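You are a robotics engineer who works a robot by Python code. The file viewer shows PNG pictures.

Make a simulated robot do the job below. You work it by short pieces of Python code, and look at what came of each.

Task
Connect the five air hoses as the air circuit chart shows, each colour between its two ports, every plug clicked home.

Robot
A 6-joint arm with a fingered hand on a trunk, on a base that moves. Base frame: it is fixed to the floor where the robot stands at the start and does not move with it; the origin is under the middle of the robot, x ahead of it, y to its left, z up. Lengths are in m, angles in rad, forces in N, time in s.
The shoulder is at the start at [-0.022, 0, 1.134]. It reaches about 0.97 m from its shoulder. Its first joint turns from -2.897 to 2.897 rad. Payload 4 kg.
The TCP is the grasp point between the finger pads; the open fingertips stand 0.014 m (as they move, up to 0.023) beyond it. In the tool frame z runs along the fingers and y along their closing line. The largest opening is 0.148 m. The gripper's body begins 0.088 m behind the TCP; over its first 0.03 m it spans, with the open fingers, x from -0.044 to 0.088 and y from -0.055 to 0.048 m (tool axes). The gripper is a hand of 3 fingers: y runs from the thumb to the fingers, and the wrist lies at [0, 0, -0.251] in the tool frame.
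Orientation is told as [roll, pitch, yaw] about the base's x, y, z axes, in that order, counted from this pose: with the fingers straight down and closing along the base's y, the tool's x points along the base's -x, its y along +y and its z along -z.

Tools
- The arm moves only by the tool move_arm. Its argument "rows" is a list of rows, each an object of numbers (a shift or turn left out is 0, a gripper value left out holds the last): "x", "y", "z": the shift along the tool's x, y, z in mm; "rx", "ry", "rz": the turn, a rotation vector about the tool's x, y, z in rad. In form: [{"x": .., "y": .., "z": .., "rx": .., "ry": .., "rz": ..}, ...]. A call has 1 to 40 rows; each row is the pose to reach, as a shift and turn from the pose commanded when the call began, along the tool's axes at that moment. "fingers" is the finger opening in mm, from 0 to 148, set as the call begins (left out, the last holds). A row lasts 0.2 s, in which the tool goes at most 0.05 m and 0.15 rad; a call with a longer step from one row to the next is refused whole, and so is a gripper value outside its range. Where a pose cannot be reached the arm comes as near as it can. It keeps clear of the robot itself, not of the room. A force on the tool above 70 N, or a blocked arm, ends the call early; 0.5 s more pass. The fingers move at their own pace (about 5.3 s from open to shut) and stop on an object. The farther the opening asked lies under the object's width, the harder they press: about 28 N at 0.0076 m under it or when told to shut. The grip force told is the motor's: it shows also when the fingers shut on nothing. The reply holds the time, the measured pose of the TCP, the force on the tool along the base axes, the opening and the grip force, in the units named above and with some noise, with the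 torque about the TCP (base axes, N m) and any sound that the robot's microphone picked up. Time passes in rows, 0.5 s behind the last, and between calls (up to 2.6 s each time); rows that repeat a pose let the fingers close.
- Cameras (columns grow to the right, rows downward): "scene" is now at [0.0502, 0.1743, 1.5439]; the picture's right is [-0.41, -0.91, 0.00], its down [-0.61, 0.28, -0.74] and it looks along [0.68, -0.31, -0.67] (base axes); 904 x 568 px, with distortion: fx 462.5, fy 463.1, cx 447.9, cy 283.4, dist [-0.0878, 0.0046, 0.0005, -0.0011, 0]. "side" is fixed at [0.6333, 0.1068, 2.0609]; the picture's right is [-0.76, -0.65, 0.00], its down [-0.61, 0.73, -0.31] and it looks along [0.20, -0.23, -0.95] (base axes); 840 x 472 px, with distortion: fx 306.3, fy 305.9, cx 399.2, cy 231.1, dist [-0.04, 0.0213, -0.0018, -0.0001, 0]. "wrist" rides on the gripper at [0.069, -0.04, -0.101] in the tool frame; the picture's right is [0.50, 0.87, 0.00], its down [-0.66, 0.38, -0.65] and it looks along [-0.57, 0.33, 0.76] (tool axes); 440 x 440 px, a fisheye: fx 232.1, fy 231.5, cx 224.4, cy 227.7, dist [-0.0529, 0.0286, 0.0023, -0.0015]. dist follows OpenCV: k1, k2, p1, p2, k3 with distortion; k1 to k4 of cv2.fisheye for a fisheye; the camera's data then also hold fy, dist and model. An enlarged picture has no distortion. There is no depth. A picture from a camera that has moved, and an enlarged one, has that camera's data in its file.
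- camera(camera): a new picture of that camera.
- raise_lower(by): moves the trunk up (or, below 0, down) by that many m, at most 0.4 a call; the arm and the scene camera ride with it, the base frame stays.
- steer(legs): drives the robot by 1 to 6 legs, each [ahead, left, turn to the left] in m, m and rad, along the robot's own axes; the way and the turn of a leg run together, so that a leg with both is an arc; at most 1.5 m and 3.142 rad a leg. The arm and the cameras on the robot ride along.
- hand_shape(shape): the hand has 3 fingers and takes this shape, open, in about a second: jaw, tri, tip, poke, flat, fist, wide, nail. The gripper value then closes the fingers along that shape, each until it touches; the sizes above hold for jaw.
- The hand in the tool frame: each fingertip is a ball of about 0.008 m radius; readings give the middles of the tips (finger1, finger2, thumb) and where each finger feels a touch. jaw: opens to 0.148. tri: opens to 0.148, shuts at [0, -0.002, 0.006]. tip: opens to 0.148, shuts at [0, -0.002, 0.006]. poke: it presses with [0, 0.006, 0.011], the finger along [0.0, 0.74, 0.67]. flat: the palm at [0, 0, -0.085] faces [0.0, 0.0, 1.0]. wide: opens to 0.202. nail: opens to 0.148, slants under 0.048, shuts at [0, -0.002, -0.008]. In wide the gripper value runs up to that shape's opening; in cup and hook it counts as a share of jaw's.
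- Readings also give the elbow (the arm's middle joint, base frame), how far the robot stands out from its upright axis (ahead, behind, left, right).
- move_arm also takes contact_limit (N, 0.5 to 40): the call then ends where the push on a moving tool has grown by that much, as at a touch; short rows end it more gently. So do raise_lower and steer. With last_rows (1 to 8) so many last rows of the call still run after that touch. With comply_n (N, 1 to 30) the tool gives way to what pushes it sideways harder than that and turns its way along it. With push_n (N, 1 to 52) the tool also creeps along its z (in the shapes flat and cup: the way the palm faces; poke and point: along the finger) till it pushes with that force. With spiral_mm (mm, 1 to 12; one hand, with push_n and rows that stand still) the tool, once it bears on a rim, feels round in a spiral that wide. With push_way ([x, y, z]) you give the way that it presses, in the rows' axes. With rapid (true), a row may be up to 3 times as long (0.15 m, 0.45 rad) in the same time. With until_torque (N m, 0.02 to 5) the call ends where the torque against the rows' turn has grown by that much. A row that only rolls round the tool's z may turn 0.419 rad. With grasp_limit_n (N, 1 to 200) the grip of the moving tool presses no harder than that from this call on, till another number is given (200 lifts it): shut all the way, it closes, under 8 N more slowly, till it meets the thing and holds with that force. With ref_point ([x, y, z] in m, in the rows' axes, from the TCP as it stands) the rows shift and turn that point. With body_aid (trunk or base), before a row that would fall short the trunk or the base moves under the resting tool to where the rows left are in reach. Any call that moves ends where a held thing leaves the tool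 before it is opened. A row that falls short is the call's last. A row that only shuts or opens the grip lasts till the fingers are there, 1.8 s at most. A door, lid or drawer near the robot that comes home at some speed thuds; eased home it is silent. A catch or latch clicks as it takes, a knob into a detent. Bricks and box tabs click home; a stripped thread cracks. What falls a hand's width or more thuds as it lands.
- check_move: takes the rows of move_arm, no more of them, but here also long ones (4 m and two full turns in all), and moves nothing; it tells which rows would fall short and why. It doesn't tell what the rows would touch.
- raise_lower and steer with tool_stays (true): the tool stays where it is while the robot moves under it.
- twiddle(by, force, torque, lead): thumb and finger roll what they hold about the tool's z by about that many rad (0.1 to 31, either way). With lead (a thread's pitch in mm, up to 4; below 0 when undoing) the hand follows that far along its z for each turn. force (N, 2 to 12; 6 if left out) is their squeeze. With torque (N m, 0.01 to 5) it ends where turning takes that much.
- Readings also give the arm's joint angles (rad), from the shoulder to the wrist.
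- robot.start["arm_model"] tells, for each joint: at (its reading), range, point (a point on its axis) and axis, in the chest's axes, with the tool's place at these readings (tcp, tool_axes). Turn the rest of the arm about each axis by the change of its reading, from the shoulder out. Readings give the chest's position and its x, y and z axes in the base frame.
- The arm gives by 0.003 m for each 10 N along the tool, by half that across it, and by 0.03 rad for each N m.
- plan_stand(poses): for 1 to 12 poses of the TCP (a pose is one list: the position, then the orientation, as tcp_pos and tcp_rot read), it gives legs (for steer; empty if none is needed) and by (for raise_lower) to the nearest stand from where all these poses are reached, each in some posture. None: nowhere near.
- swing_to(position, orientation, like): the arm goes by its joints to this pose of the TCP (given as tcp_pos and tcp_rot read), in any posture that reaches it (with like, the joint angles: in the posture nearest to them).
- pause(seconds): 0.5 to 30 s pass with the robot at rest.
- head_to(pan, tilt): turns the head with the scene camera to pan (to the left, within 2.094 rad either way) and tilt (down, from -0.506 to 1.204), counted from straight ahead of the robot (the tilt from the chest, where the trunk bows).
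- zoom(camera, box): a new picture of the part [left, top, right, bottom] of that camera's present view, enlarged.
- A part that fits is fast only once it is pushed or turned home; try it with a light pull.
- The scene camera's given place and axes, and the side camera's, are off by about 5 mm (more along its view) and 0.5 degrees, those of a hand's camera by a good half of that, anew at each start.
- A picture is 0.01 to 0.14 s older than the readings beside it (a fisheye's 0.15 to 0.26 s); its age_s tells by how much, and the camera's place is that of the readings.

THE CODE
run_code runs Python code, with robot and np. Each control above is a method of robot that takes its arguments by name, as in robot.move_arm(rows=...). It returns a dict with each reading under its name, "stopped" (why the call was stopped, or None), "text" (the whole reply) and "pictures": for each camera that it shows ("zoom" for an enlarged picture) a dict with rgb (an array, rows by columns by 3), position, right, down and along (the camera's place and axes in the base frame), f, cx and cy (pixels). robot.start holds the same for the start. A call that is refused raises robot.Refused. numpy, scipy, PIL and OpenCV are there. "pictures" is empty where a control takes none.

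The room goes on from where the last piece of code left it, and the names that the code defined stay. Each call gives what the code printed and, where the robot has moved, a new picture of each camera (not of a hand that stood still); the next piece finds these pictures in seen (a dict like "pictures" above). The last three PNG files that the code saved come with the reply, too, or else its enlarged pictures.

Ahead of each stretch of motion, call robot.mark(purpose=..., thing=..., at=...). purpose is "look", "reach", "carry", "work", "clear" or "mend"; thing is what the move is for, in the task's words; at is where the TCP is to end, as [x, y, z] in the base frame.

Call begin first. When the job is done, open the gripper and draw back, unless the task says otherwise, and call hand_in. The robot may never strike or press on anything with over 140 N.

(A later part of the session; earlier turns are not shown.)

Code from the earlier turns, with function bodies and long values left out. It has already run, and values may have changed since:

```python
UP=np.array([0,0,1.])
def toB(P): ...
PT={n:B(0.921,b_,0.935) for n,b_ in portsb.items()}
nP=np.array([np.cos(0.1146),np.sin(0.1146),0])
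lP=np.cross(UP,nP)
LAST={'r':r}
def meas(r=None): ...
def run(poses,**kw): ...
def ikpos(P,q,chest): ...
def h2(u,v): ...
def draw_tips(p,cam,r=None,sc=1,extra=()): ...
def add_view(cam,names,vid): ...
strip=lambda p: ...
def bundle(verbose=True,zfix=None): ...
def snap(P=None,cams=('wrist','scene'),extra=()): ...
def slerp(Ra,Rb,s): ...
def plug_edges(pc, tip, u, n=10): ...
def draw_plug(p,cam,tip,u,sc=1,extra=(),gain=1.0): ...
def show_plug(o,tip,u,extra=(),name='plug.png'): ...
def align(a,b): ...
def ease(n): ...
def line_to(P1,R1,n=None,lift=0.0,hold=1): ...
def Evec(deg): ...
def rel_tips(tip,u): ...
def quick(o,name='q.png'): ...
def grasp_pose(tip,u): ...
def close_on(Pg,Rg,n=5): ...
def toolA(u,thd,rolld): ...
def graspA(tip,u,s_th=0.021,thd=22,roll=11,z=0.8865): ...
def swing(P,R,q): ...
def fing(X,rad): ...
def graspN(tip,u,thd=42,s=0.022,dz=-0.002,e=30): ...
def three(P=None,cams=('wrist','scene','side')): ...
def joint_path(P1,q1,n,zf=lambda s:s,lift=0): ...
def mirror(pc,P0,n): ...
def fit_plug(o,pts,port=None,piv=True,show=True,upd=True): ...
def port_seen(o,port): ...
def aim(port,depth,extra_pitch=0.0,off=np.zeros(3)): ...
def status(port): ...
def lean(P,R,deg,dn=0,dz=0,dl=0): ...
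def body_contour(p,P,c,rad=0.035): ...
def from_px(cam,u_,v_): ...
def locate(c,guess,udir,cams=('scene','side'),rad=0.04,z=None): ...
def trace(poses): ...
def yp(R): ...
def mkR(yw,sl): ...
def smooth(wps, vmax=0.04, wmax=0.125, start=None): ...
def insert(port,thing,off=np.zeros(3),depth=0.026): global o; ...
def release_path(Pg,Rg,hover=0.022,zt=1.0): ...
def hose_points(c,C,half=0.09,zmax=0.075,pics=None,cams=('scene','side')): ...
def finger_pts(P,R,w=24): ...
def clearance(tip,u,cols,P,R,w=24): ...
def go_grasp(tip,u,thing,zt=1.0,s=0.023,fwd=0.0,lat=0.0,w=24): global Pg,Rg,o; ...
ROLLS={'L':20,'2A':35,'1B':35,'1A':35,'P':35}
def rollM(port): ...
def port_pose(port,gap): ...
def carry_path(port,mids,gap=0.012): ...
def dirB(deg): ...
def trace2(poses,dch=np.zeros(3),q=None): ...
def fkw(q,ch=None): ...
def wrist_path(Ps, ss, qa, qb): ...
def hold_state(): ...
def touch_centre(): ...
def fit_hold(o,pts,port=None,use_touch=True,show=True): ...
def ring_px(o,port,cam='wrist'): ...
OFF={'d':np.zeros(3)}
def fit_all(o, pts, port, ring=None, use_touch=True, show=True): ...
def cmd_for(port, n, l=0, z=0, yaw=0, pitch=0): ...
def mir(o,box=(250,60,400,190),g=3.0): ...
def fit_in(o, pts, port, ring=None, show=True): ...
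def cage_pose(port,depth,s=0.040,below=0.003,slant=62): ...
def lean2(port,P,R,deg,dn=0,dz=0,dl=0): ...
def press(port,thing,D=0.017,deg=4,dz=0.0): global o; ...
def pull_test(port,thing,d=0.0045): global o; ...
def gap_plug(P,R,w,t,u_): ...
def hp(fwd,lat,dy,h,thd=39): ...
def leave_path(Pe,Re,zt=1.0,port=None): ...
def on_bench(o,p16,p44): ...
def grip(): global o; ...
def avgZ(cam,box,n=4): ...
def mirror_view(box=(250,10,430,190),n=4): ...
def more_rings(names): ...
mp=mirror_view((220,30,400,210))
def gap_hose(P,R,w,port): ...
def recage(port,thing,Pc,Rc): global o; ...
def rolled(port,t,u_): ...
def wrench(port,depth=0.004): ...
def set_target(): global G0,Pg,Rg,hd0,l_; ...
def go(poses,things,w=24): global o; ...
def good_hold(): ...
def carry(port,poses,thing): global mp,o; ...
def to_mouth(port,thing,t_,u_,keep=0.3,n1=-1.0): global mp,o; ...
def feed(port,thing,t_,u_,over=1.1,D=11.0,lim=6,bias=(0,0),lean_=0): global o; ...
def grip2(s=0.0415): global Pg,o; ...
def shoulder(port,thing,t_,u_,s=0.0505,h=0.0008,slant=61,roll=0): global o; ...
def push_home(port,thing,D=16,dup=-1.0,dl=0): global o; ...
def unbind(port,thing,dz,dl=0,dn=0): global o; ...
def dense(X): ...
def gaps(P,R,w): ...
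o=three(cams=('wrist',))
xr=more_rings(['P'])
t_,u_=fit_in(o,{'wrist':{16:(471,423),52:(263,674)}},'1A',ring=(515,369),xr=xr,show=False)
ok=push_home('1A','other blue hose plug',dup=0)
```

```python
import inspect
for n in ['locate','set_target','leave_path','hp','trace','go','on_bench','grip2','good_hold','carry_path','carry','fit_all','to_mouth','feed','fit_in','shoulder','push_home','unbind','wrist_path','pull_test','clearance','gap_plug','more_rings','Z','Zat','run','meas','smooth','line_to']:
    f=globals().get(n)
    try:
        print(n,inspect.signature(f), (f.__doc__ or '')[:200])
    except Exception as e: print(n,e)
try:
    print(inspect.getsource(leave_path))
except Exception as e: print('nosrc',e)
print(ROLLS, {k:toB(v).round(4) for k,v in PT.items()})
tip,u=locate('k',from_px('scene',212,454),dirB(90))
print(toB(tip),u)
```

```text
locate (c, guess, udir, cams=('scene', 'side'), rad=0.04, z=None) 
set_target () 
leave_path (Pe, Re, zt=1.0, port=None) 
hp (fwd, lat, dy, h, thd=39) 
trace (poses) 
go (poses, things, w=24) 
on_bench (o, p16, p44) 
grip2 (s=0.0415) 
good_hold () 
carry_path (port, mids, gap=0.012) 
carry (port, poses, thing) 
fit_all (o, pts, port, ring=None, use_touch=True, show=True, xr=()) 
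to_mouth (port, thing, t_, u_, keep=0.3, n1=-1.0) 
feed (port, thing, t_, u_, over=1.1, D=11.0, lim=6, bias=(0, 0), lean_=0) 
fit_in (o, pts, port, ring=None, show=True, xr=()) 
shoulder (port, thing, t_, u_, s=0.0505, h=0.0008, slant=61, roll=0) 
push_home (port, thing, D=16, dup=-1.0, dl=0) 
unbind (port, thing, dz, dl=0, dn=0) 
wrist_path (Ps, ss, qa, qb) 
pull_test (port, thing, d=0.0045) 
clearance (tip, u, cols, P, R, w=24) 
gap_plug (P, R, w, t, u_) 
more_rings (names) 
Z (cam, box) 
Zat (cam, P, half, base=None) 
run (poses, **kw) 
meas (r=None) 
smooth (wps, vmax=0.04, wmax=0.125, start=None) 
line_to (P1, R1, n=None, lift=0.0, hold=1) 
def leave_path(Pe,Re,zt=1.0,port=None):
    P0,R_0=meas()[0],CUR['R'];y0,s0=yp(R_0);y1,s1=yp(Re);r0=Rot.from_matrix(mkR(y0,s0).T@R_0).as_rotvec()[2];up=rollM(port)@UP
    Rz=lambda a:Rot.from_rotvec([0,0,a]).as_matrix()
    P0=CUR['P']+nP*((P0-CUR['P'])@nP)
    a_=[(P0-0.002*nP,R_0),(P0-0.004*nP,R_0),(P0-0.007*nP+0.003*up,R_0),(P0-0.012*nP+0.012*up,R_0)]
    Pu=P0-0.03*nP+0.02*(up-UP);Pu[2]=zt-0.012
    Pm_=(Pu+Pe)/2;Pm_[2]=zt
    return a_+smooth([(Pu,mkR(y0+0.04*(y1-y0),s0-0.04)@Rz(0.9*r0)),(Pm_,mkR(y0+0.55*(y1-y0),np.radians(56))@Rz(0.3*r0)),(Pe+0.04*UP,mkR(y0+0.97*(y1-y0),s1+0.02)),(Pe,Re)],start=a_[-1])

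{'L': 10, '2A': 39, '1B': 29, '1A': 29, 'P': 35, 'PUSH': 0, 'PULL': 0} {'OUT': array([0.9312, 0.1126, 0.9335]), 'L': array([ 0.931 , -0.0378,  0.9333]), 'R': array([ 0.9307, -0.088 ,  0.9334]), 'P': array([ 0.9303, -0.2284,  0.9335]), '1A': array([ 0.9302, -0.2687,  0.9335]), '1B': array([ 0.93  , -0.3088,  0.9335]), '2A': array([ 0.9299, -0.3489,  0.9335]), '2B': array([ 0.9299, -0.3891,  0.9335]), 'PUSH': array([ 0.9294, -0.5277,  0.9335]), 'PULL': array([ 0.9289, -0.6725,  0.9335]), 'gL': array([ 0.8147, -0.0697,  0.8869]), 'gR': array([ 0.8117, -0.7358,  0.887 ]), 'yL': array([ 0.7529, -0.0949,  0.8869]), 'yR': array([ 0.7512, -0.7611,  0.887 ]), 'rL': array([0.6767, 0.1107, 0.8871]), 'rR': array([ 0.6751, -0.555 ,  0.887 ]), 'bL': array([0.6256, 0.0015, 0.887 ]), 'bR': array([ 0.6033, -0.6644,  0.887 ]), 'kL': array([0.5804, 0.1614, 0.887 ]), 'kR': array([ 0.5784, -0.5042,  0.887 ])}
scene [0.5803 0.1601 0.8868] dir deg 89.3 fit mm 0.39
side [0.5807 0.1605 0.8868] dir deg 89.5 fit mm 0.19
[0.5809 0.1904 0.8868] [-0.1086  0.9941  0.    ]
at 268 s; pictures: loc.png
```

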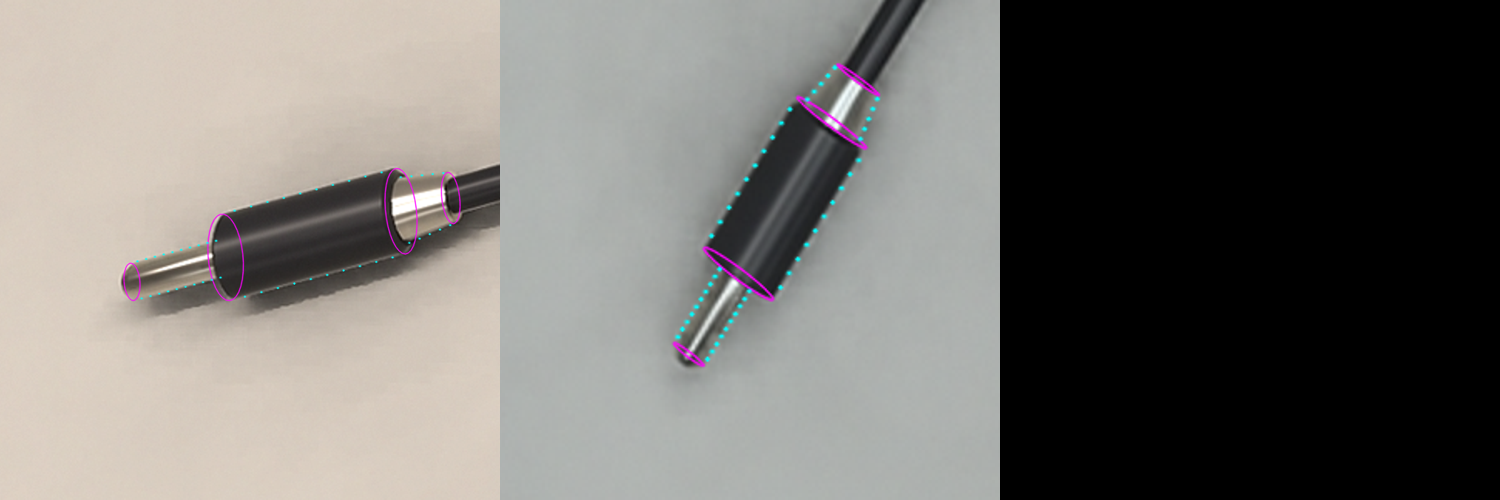

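```python
set_target()
poses=leave_path(*hp(-1,0,0,22),port='1A',zt=0.99)+[hp(-1,0,0,h) for h in (13,7,3.5,2.5)]
print(len(poses),trace(poses))
```

```text
rows 27 ok True q end [-0.63  0.68  0.    1.88 -1.67 -0.46  1.88] max dq [0.07 0.08 0.   0.07 0.2  0.06 0.18] q5 -0.75 -0.44 step 0.04 0.109
27 True
at 268 s; pictures: none, as the robot has not moved
```

```python
go(poses,('other blue hose plug','black hose plug'))
```

```text
t: 270.4 | tcp_pos: [0.8901, -0.1531, 0.9791] | tcp_rot: [1.011, 0.468, -1.915] | contact_force: [0.1, 0.4, 0.4] | wrist_torque: [-0.03, 0.01, 0.02] | width: 0.0244 | gripper_force: 0.2 | fingertips: [[0.0163, 0.0097, -0.0084], [-0.017, 0.01, -0.0088], [0.0003, -0.0198, -0.0085]] | joint angles: [-0.15, 0.602, 0.0, 1.953, 0.513, -0.658, 0.265] | joints allow a turn about the tool's z of: [2.618, -3.142] | chest position: [0.1926, -0.2648, 1.1387]
  err mm [-1.2567 -1.9968 -0.0648] rot [-0.0074 -0.     -0.0017]
t: 274.8 | tcp_pos: [0.558, 0.2268, 0.8894] | tcp_rot: [0.381, 0.58, -0.827] | contact_force: [-0.7, -0.5, 0.3] | wrist_torque: [-0.03, 0.04, 0.03] | width: 0.0244 | gripper_force: 0.0 | fingertips: [[0.0163, 0.0097, -0.0084], [-0.0182, 0.0092, -0.0079], [0.0003, -0.0198, -0.0085]] | touch: [-, -, [-0.0044, -0.0442, -0.0074]] | joint angles: [-0.63, 0.682, 0.0, 1.876, -1.67, -0.469, 1.892] | joints allow a turn about the tool's z of: [1.047, -4.887] | chest position: [0.1925, -0.2649, 1.1387]
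  err mm [ 0.3578 -2.2054 -1.6982] rot [ 0.0005  0.0047 -0.0019]
f1 [-22.   -0.7  21.1] None
f2 [-45.1 -17.4   1.6] None
th [-44.2  16.9   3.2] [-56.1  35.8  -7.8]
at 275 s; pictures: scene, wrist, side, w.png, plug.png
```

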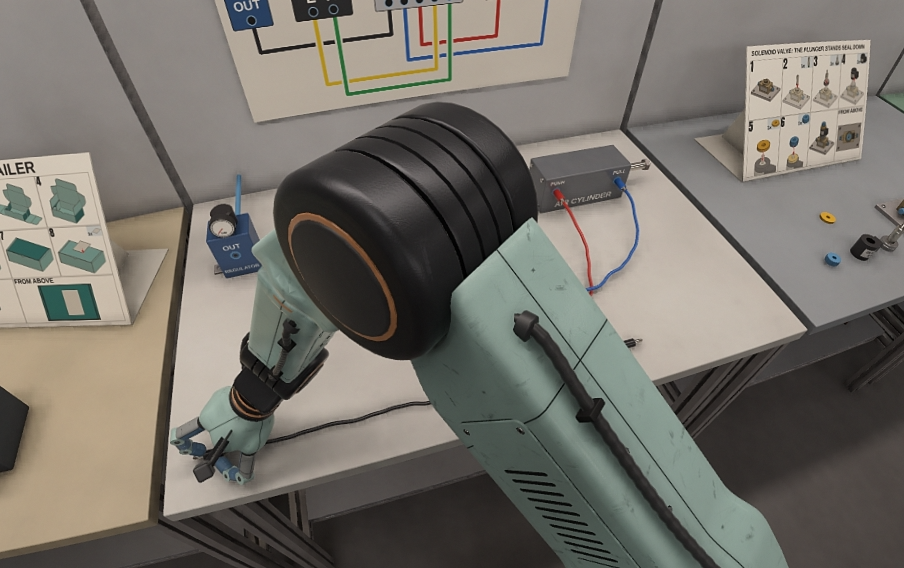

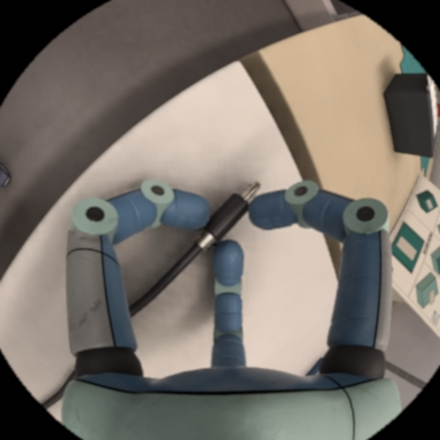

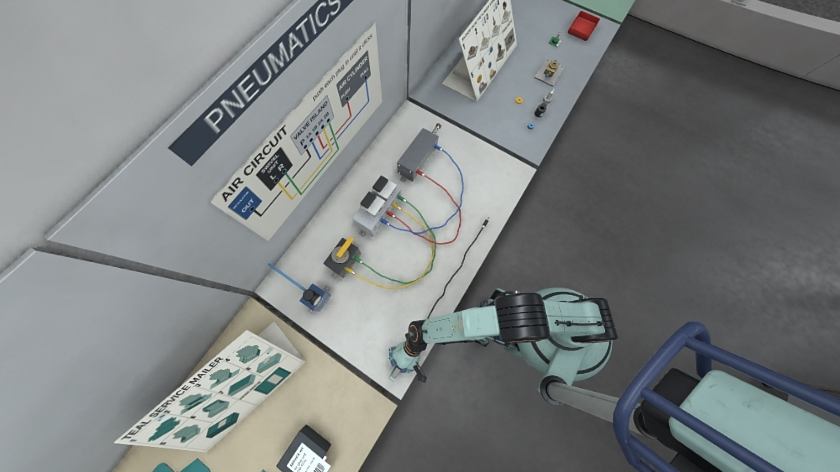

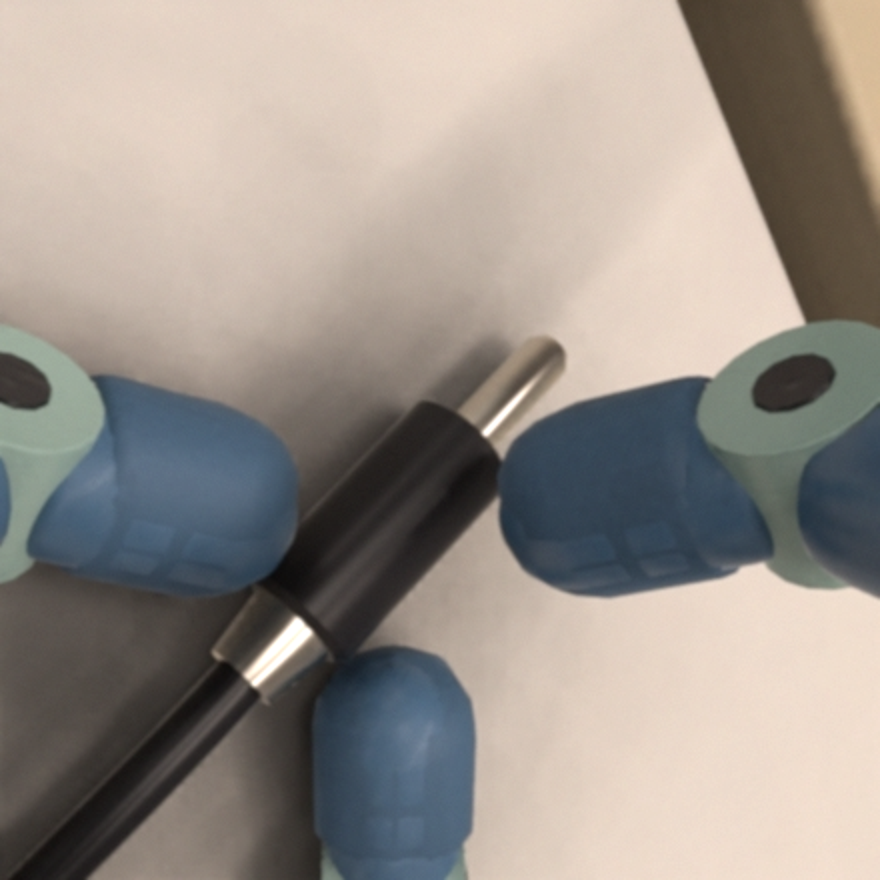

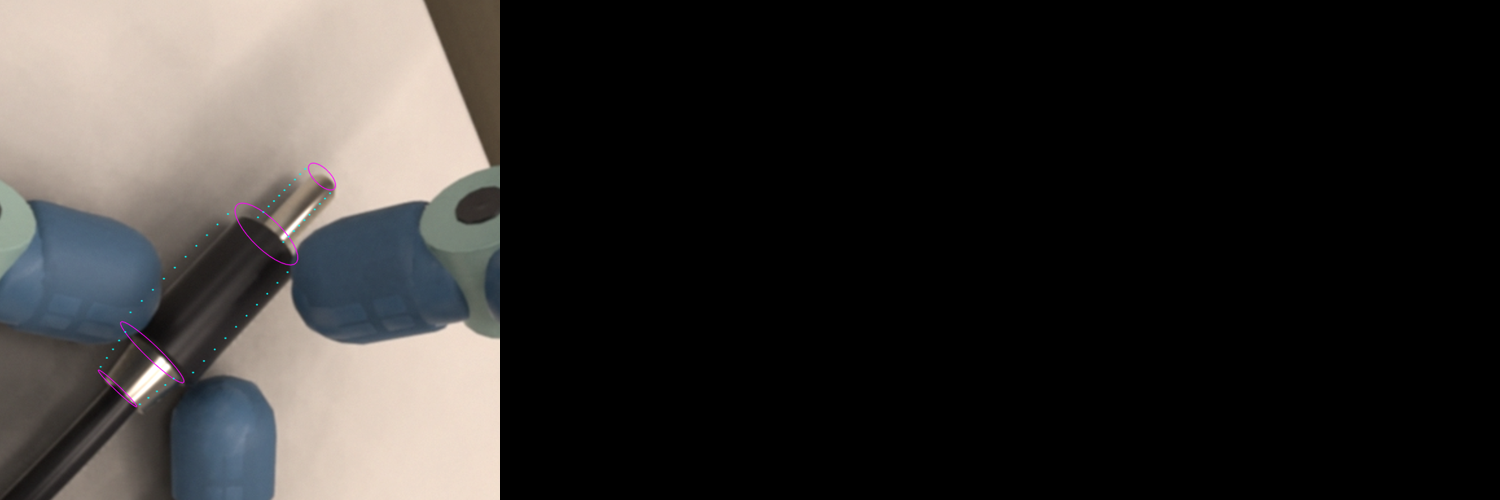

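```python
tip,u=on_bench(o,(462,437),(298,620)); l_=np.cross(UP,u)
Pm,Rm=meas();ft=np.array(LAST['r']['fingertips']);mid=Pm+Rm@(ft[1]+ft[2])/2
sh=tip-0.042*u-mid;print(sh@u*1000,sh@l_*1000)
if abs(sh@u)<0.005 and abs(sh@l_)<0.004:
    grip2(s=0.042);print(good_hold())
    for mids in ([(0.66,0.15,0.95,0.33,46),(0.79,0.125,0.95,0.8,48)],[(0.66,0.15,0.95,0.33,50),(0.79,0.125,0.95,0.8,52)]):
        poses=carry_path('OUT',mids,gap=0.009);print(trace(poses))
```

```text
tip [0.5814 0.1904 0.8868] len 27.2 heading 91.7 hand 89.6
f1 [-22.    0.6  21.1] None
f2 [-45.8 -15.1   1.6] None
th [-43.6  19.2   3.2] [-54.7  38.5  -7.8]
2.682893461477867 -2.0180421205376367
shift 2.7 -2.0
t: 276.7 | tcp_pos: [0.5592, 0.2316, 0.8887] | tcp_rot: [0.381, 0.58, -0.827] | contact_force: [-1.0, 1.2, 8.1] | mean force: [-0.55, 0.24, 7.69] | wrist_torque: [-0.07, 0.08, -0.07] | width: 0.0119 | gripper_force: 7.2 | fingertips: [[0.0076, 0.0042, -0.0106], [-0.0118, 0.0094, -0.0082], [-0.0005, -0.0155, -0.0079]] | touch: [[0.0044, 0.0009, -0.0036], [-0.0103, 0.0018, -0.0021], [-0.004, -0.0105, -0.0032]] | joint angles: [-0.635, 0.693, 0.0, 1.861, -1.672, -0.466, 1.901] | joints allow a turn about the tool's z of: [1.047, -4.887] | chest position: [0.1911, -0.2652, 1.1387]
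  err mm [ 0.1731 -1.3246  2.6018] rot [ 0.0005  0.0047 -0.0019]
f1 [-26.8  -0.5  15.6] [-25.8   0.8   7.4]
f2 [-36.9 -14.2   4.7] [-34.7  -6.9  -1.6]
th [-37.7  13.1   2.9] [-35.4   6.9  -1.1]
f1 r,z 8.7 -10.6 touch [True, True, True] w 0.0119
True
rows 24 ok True q end [-0.65  1.    0.    1.05  2.04 -0.58 -0.62] max dq [0.02 0.07 0.   0.15 0.3  0.07 0.22] q5 -0.58 -0.26 step 0.026 0.096
True
rows 24 ok True q end [-0.65  1.    0.    1.05  2.04 -0.58 -0.62] max dq [0.02 0.07 0.   0.16 0.29 0.05 0.25] q5 -0.58 -0.38 step 0.025 0.098
True
at 277 s; pictures: scene, wrist, side, plug.png, w.png
```

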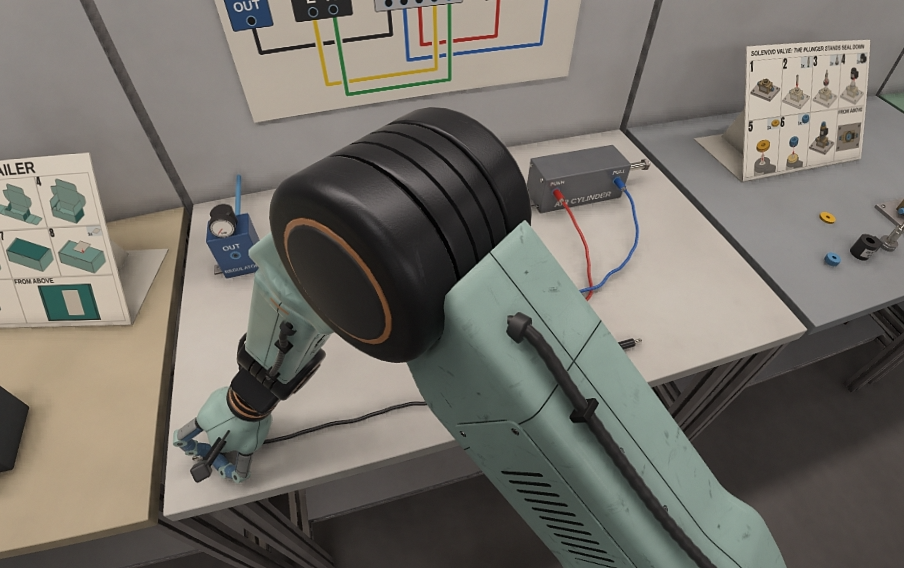

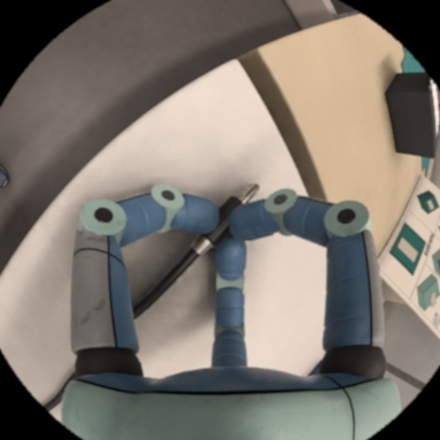

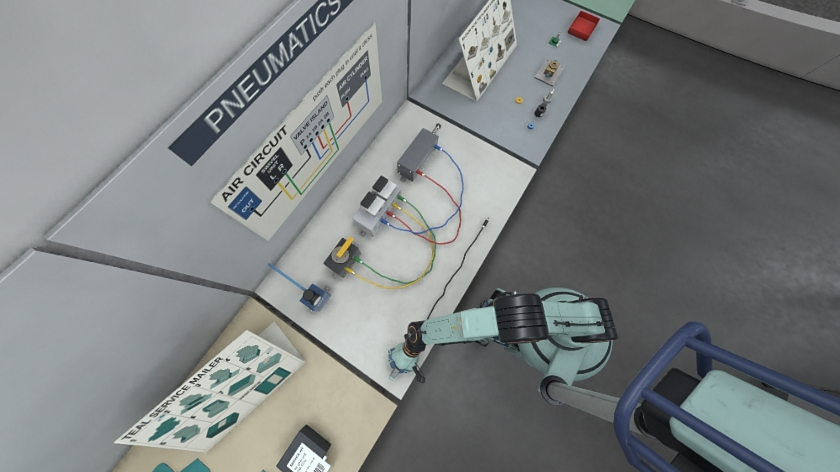

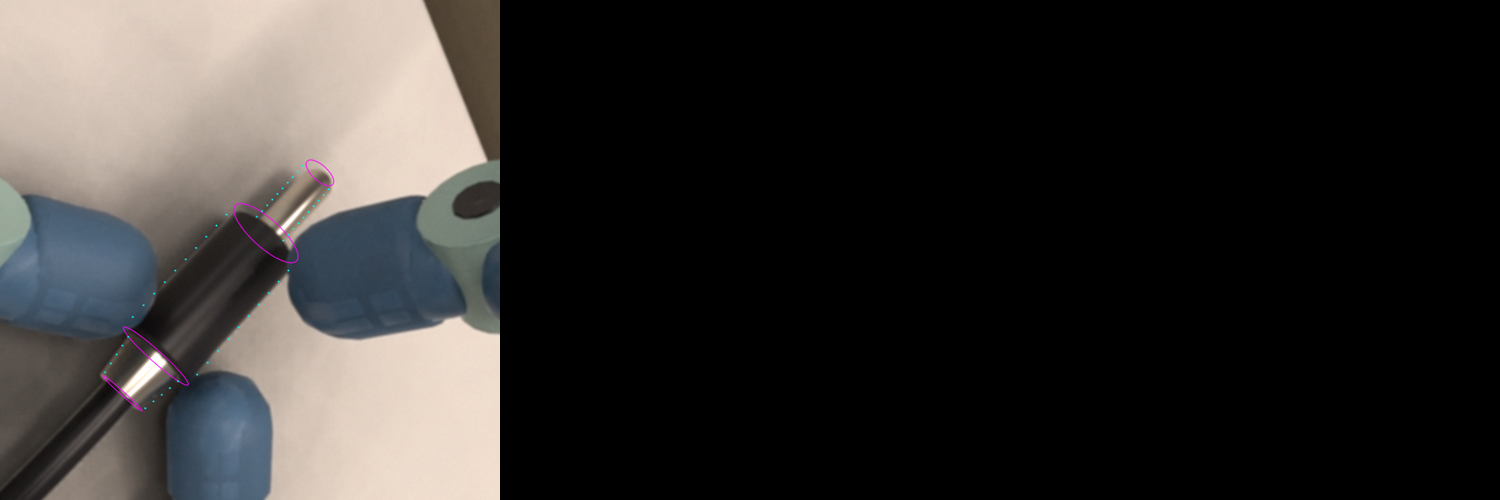

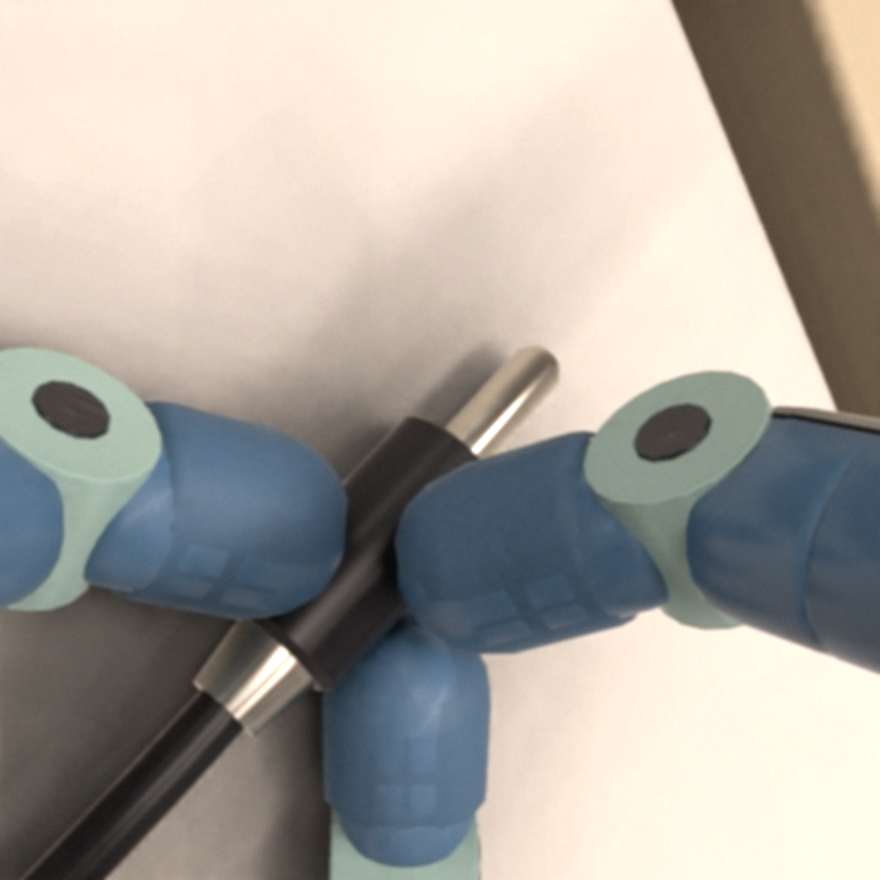

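```python
for px in [(131,322),(168,250)]: print(toB(from_px('scene',*px)))
poses=carry_path('OUT',[(0.66,0.15,0.95,0.33,49),(0.79,0.125,0.95,0.8,51)],gap=0.009);assert trace(poses)
cb=np.array([toB(P+R@np.array([0.069,-0.04,-0.101])) for P,R in poses]);print('camera max b',cb[:,1].max(),cb[cb[:,1].argmax()],'min z',cb[:,2].min())
assert cb[:,1].max()<0.22
r=carry('OUT',poses,'black hose plug')
```

```text
[0.8685 0.3167 0.8868]
[1.0424 0.2674 0.8868]
rows 24 ok True q end [-0.65  1.    0.    1.05  2.04 -0.58 -0.62] max dq [0.02 0.07 0.   0.16 0.28 0.06 0.23] q5 -0.58 -0.35 step 0.026 0.097
camera max b 0.18284844981284148 [0.8064 0.1828 1.0408] min z 0.9911090185617798
t: 281.8 | tcp_pos: [0.871, 0.2152, 0.9334] | tcp_rot: [0.472, 0.659, -2.348] | contact_force: [0.2, -0.7, 0.2] | wrist_torque: [0.02, -0.01, 0.04] | width: 0.0118 | gripper_force: 5.8 | fingertips: [[0.0081, 0.0032, -0.01], [-0.0123, 0.0081, -0.0079], [-0.0005, -0.0155, -0.0079]] | touch: [[0.0042, 0.0011, -0.0022], [-0.0117, 0.0018, -0.0031], [-0.0054, -0.0105, -0.0022]] | joint angles: [-0.654, 1.0, 0.0, 1.063, 2.035, -0.585, -0.614] | joints allow a turn about the tool's z of: [3.491, -2.269] | chest position: [0.1916, -0.2648, 1.1387]
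  err mm [-0.8619 -2.3612 -2.111 ] rot [-0.0049  0.0021 -0.0036]
f1 r,z 8.6 -10.0 touch [True, True, True] w 0.0118
at 282 s; pictures: scene, wrist, side, w.png, sd.png, m.png
```

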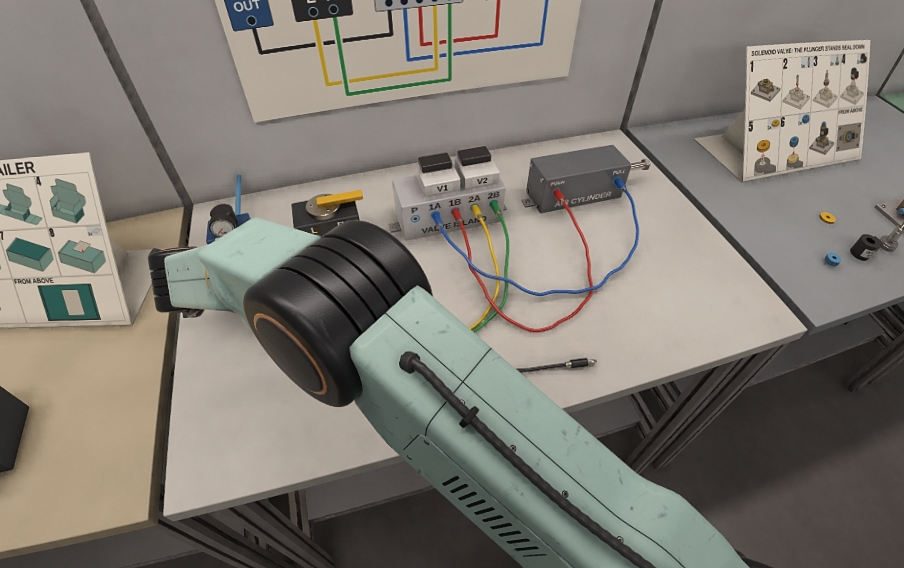

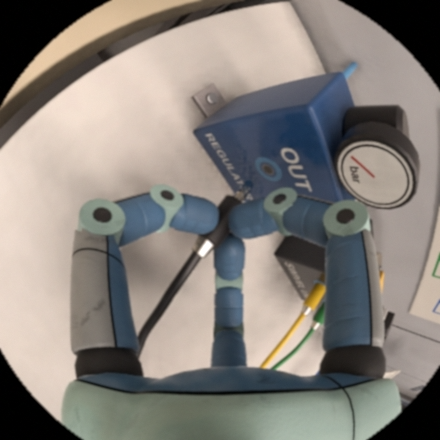

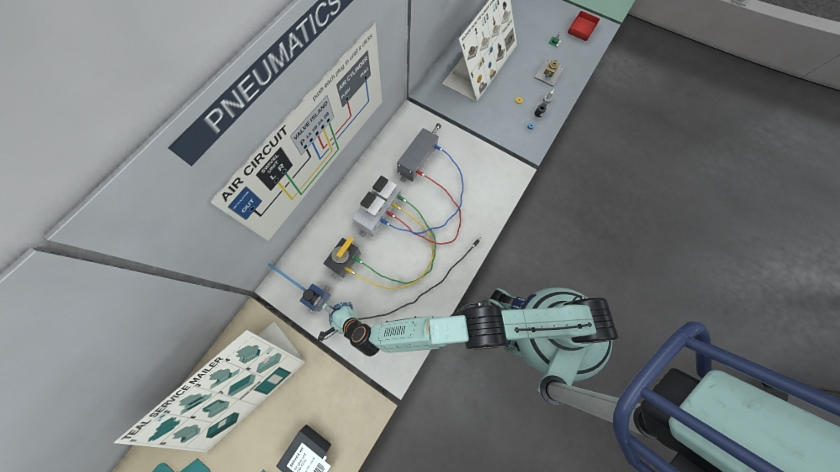

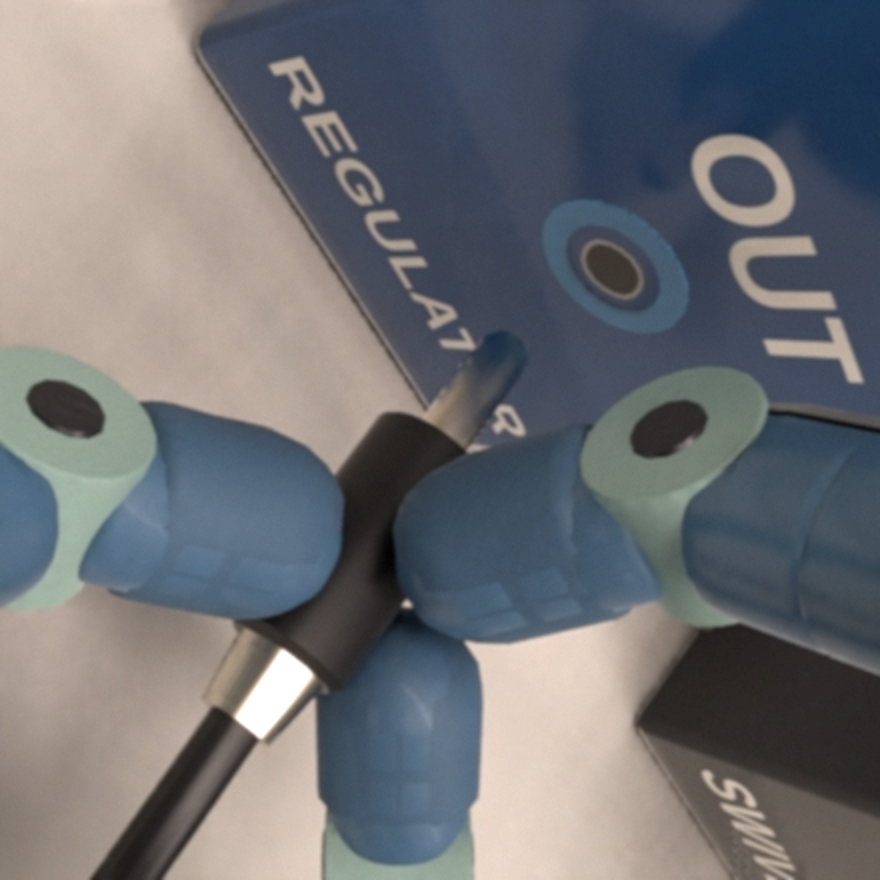

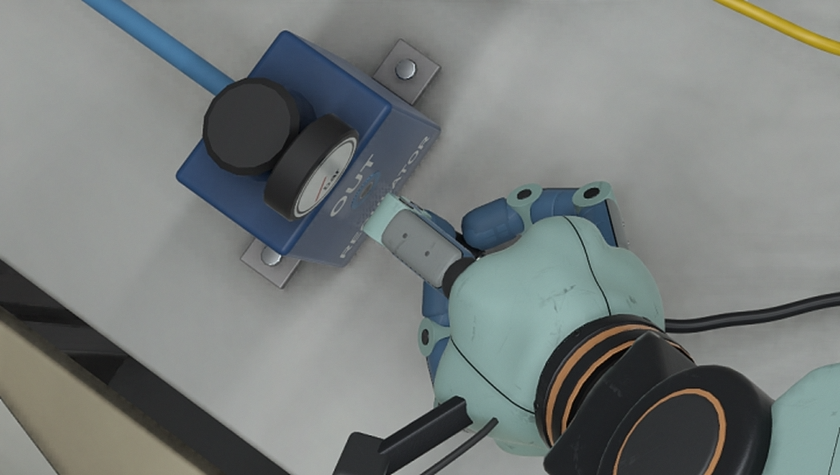

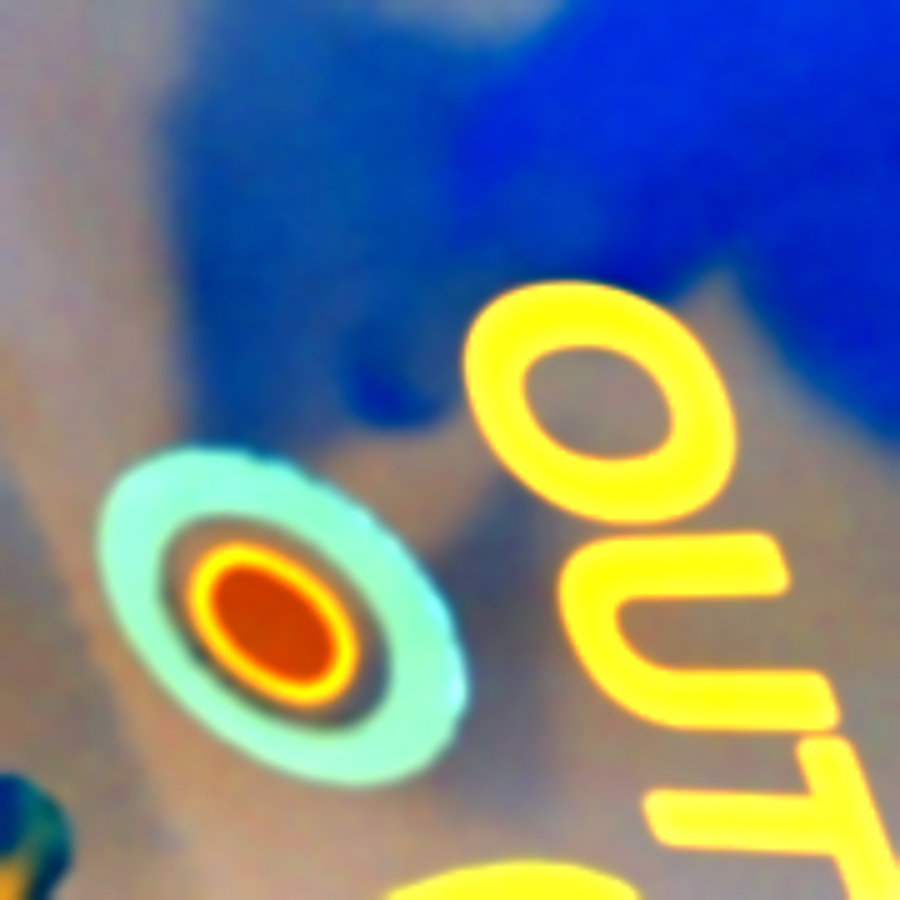

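```python
t_,u_=fit_all(o,{'wrist':{0:(514,339),52:(235,720)}},'OUT',ring=(614,267))
```

```text
cost 1.1 sd [ 0.7  0.6  0.8 17.3 23.2  0.7  0.5  0.7] ring [614. 267.] hand off [-0.2  1.3 -0.3] | tool [16.5  5.  20. ] from z 47.1 az 21.2
tip-port (n,l,z) mm [-15.    2.3  -2.6] yaw,pitch deg [5.8 2. ]
f1 [-26.6   0.5  16.2] [-24.5   0.1   7.5]
f2 [-37.8 -12.9   4.4] [-35.8  -7.3  -0.9]
th [-36.   13.4   3.1] [-34.1   6.3  -2.2]
at 282 s; pictures: plug.png
```

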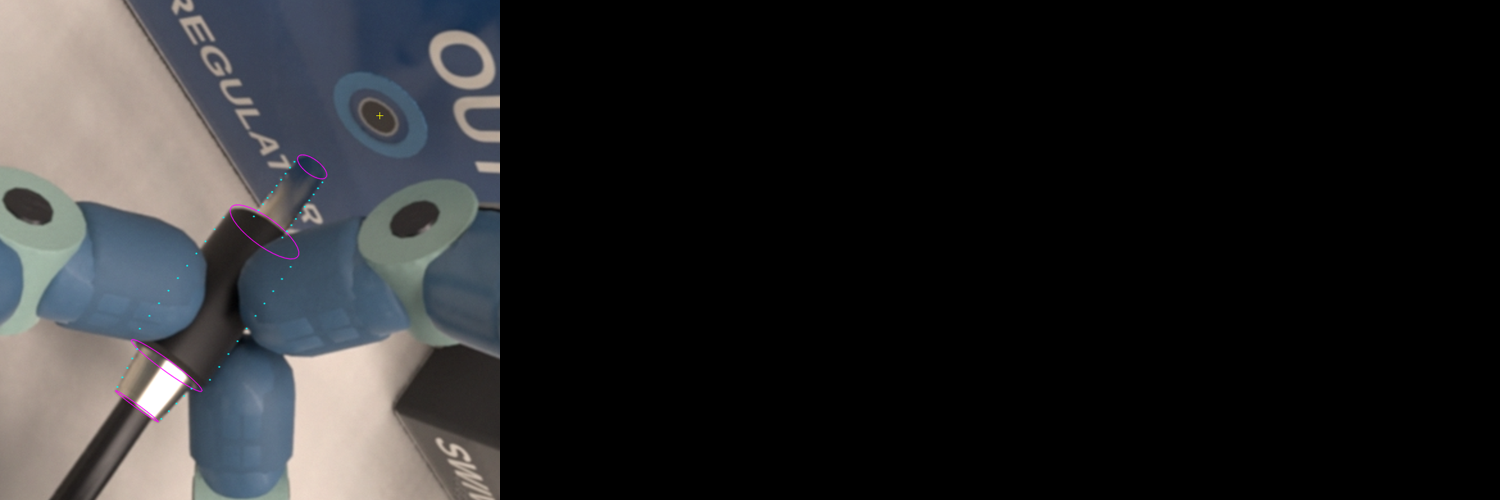

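```python
to_mouth('OUT','black hose plug',t_,u_,keep=0.4)
```

```text
rows 3 ok True q end [-0.65  1.06  0.    0.91  2.17 -0.67 -0.73] max dq [0.   0.02 0.   0.06 0.05 0.03 0.04] q5 -0.67 -0.61 step 0.005 0.022
t: 283.1 | tcp_pos: [0.8847, 0.2181, 0.9373] | tcp_rot: [0.455, 0.649, -2.414] | contact_force: [-0.1, 0.0, -1.2] | wrist_torque: [0.0, -0.04, 0.0] | width: 0.0118 | gripper_force: 5.9 | fingertips: [[0.0081, 0.0032, -0.01], [-0.0123, 0.0081, -0.0079], [-0.0005, -0.0155, -0.0079]] | touch: [[0.0041, 0.001, -0.0013], [-0.0114, 0.0019, -0.0029], [-0.0052, -0.0103, -0.0017]] | joint angles: [-0.649, 1.059, 0.0, 0.918, 2.157, -0.661, -0.717] | joints allow a turn about the tool's z of: [3.665, -2.269] | chest position: [0.1915, -0.2647, 1.1387]
  err mm [-0.8274 -0.3271 -1.3178] rot [ 0.0003 -0.0019  0.0019]
f1 r,z 8.6 -10.0 touch [True, True, True] w 0.0118
at 283 s; pictures: scene, wrist, side, w.png, sd.png, m.png
```

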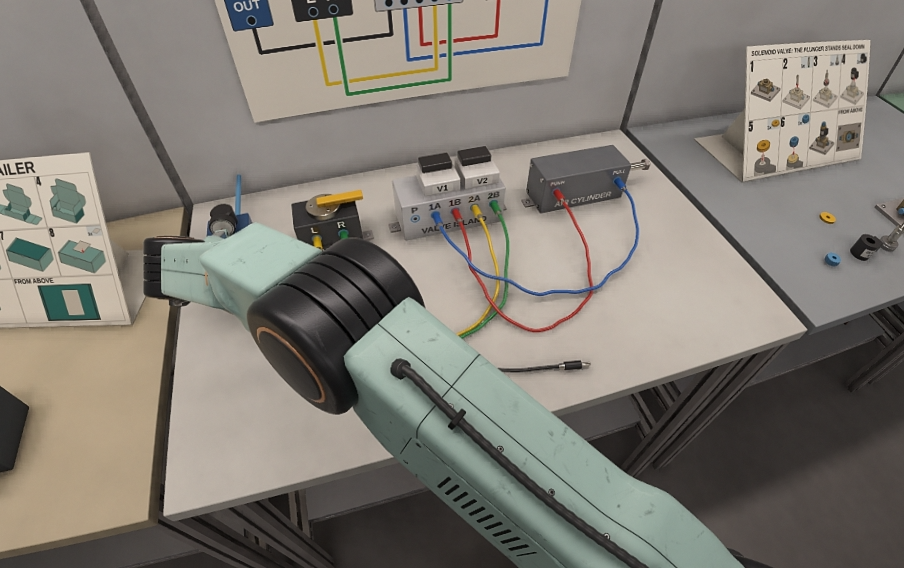

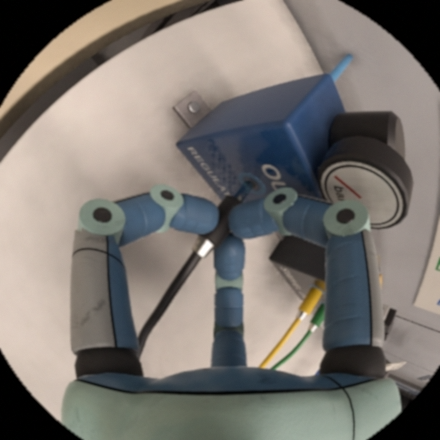

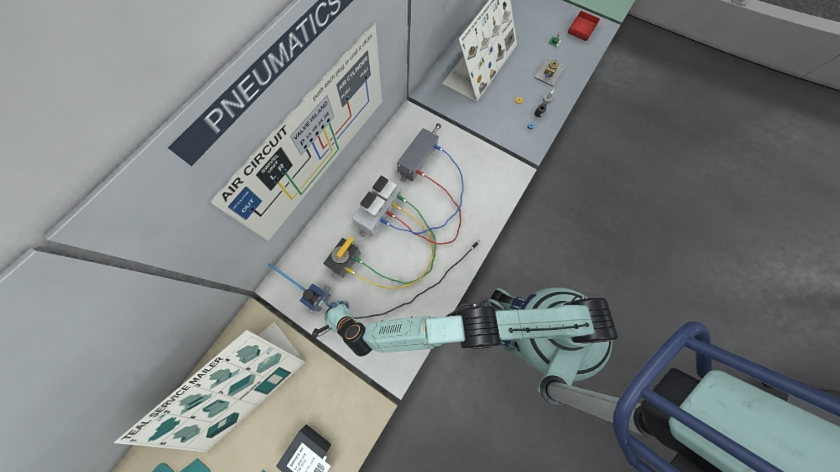

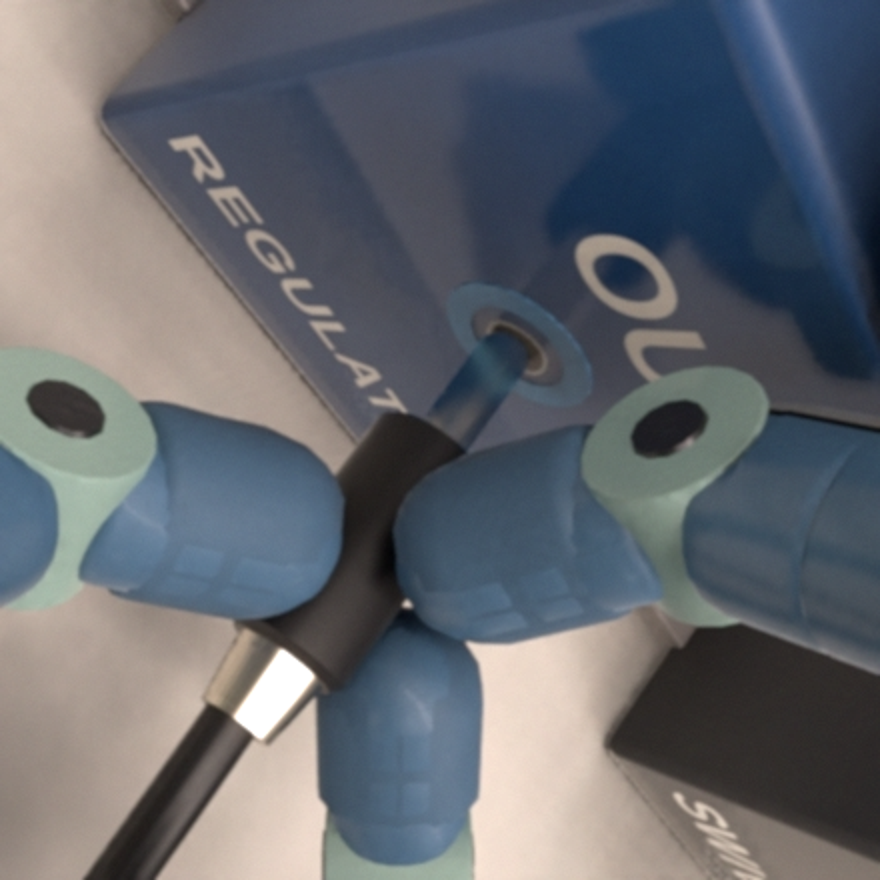

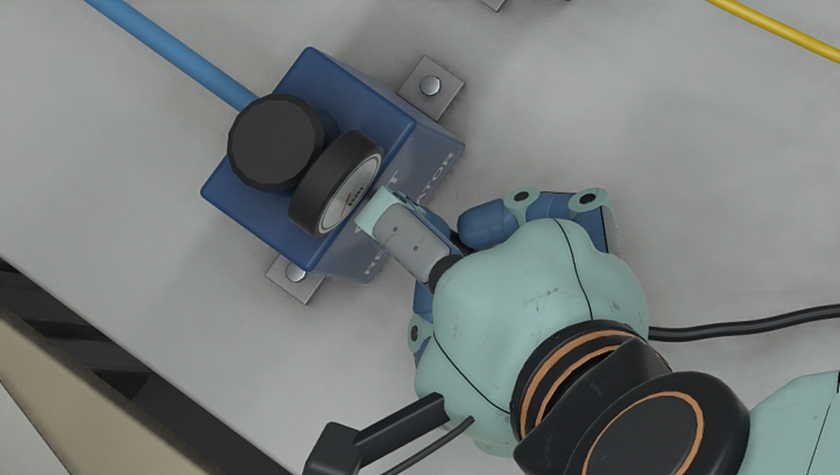

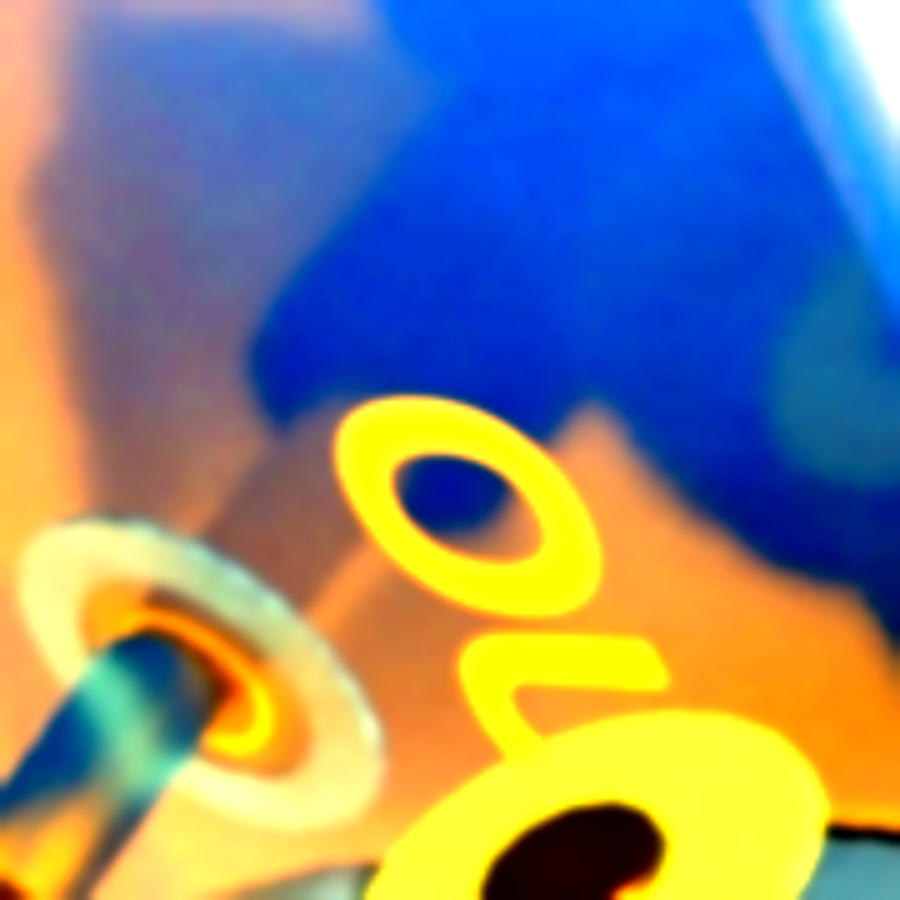

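```python
t_,u_=fit_all(o,{'wrist':{0:(515,339),52:(235,720)}},'OUT',ring=mp(196,678))
d=t_-PT['OUT'];print(np.degrees(yp(meas()[1])))
if np.hypot(d@lP,d[2])<0.0025:
    r=feed('OUT','black hose plug',t_,u_,lean_=7)
```

```text
cost 1.7 sd [ 0.6  0.6  0.8 14.6 19.8  0.6  0.5  0.7] ring [518. 351.] hand off [ 1.3  2.2 -0.2] | tool [15.1  6.1 20.5] from z 44.7 az 23.4
tip-port (n,l,z) mm [0.3 1.5 0.2] yaw,pitch deg [ 0.8 -1.2]
f1 [-27.1   1.2  16. ] [-24.1   0.9   6.7]
f2 [-37.4 -12.4   3.7] [-35.   -6.8  -1.4]
th [-36.3  13.9   2.6] [-33.5   6.8  -2.8]
[ 2.6988 44.3048]
t: 285.2 | tcp_pos: [0.895, 0.2171, 0.9374] | tcp_rot: [0.558, 0.762, -2.363] | contact_force: [-2.3, 1.0, -1.1] | wrist_torque: [-0.04, 0.01, 0.0] | width: 0.0118 | gripper_force: 9.0 | fingertips: [[0.0065, 0.0033, -0.0111], [-0.0118, 0.0081, -0.0094], [-0.0005, -0.0155, -0.0079]] | touch: [[0.0022, 0.0003, -0.004], [-0.0093, 0.0005, -0.0028], [-0.004, -0.0095, -0.0016]] | joint angles: [-0.66, 1.066, 0.0, 0.981, 1.847, -0.641, -0.403] | joints allow a turn about the tool's z of: [3.316, -2.618] | chest position: [0.1913, -0.2648, 1.1387]
  err mm [-0.8726 -1.2418 -1.6605] rot [0.003  0.0035 0.0007]
f1 r,z 7.3 -11.1 touch [True, True, True] w 0.0118
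nominal tip-port [ 9.4 -3.3  4.1] force n,l,z [-2.2  1.3 -1.1]
at 285 s; pictures: scene, wrist, side, plug.png, w.png, sd.png
```

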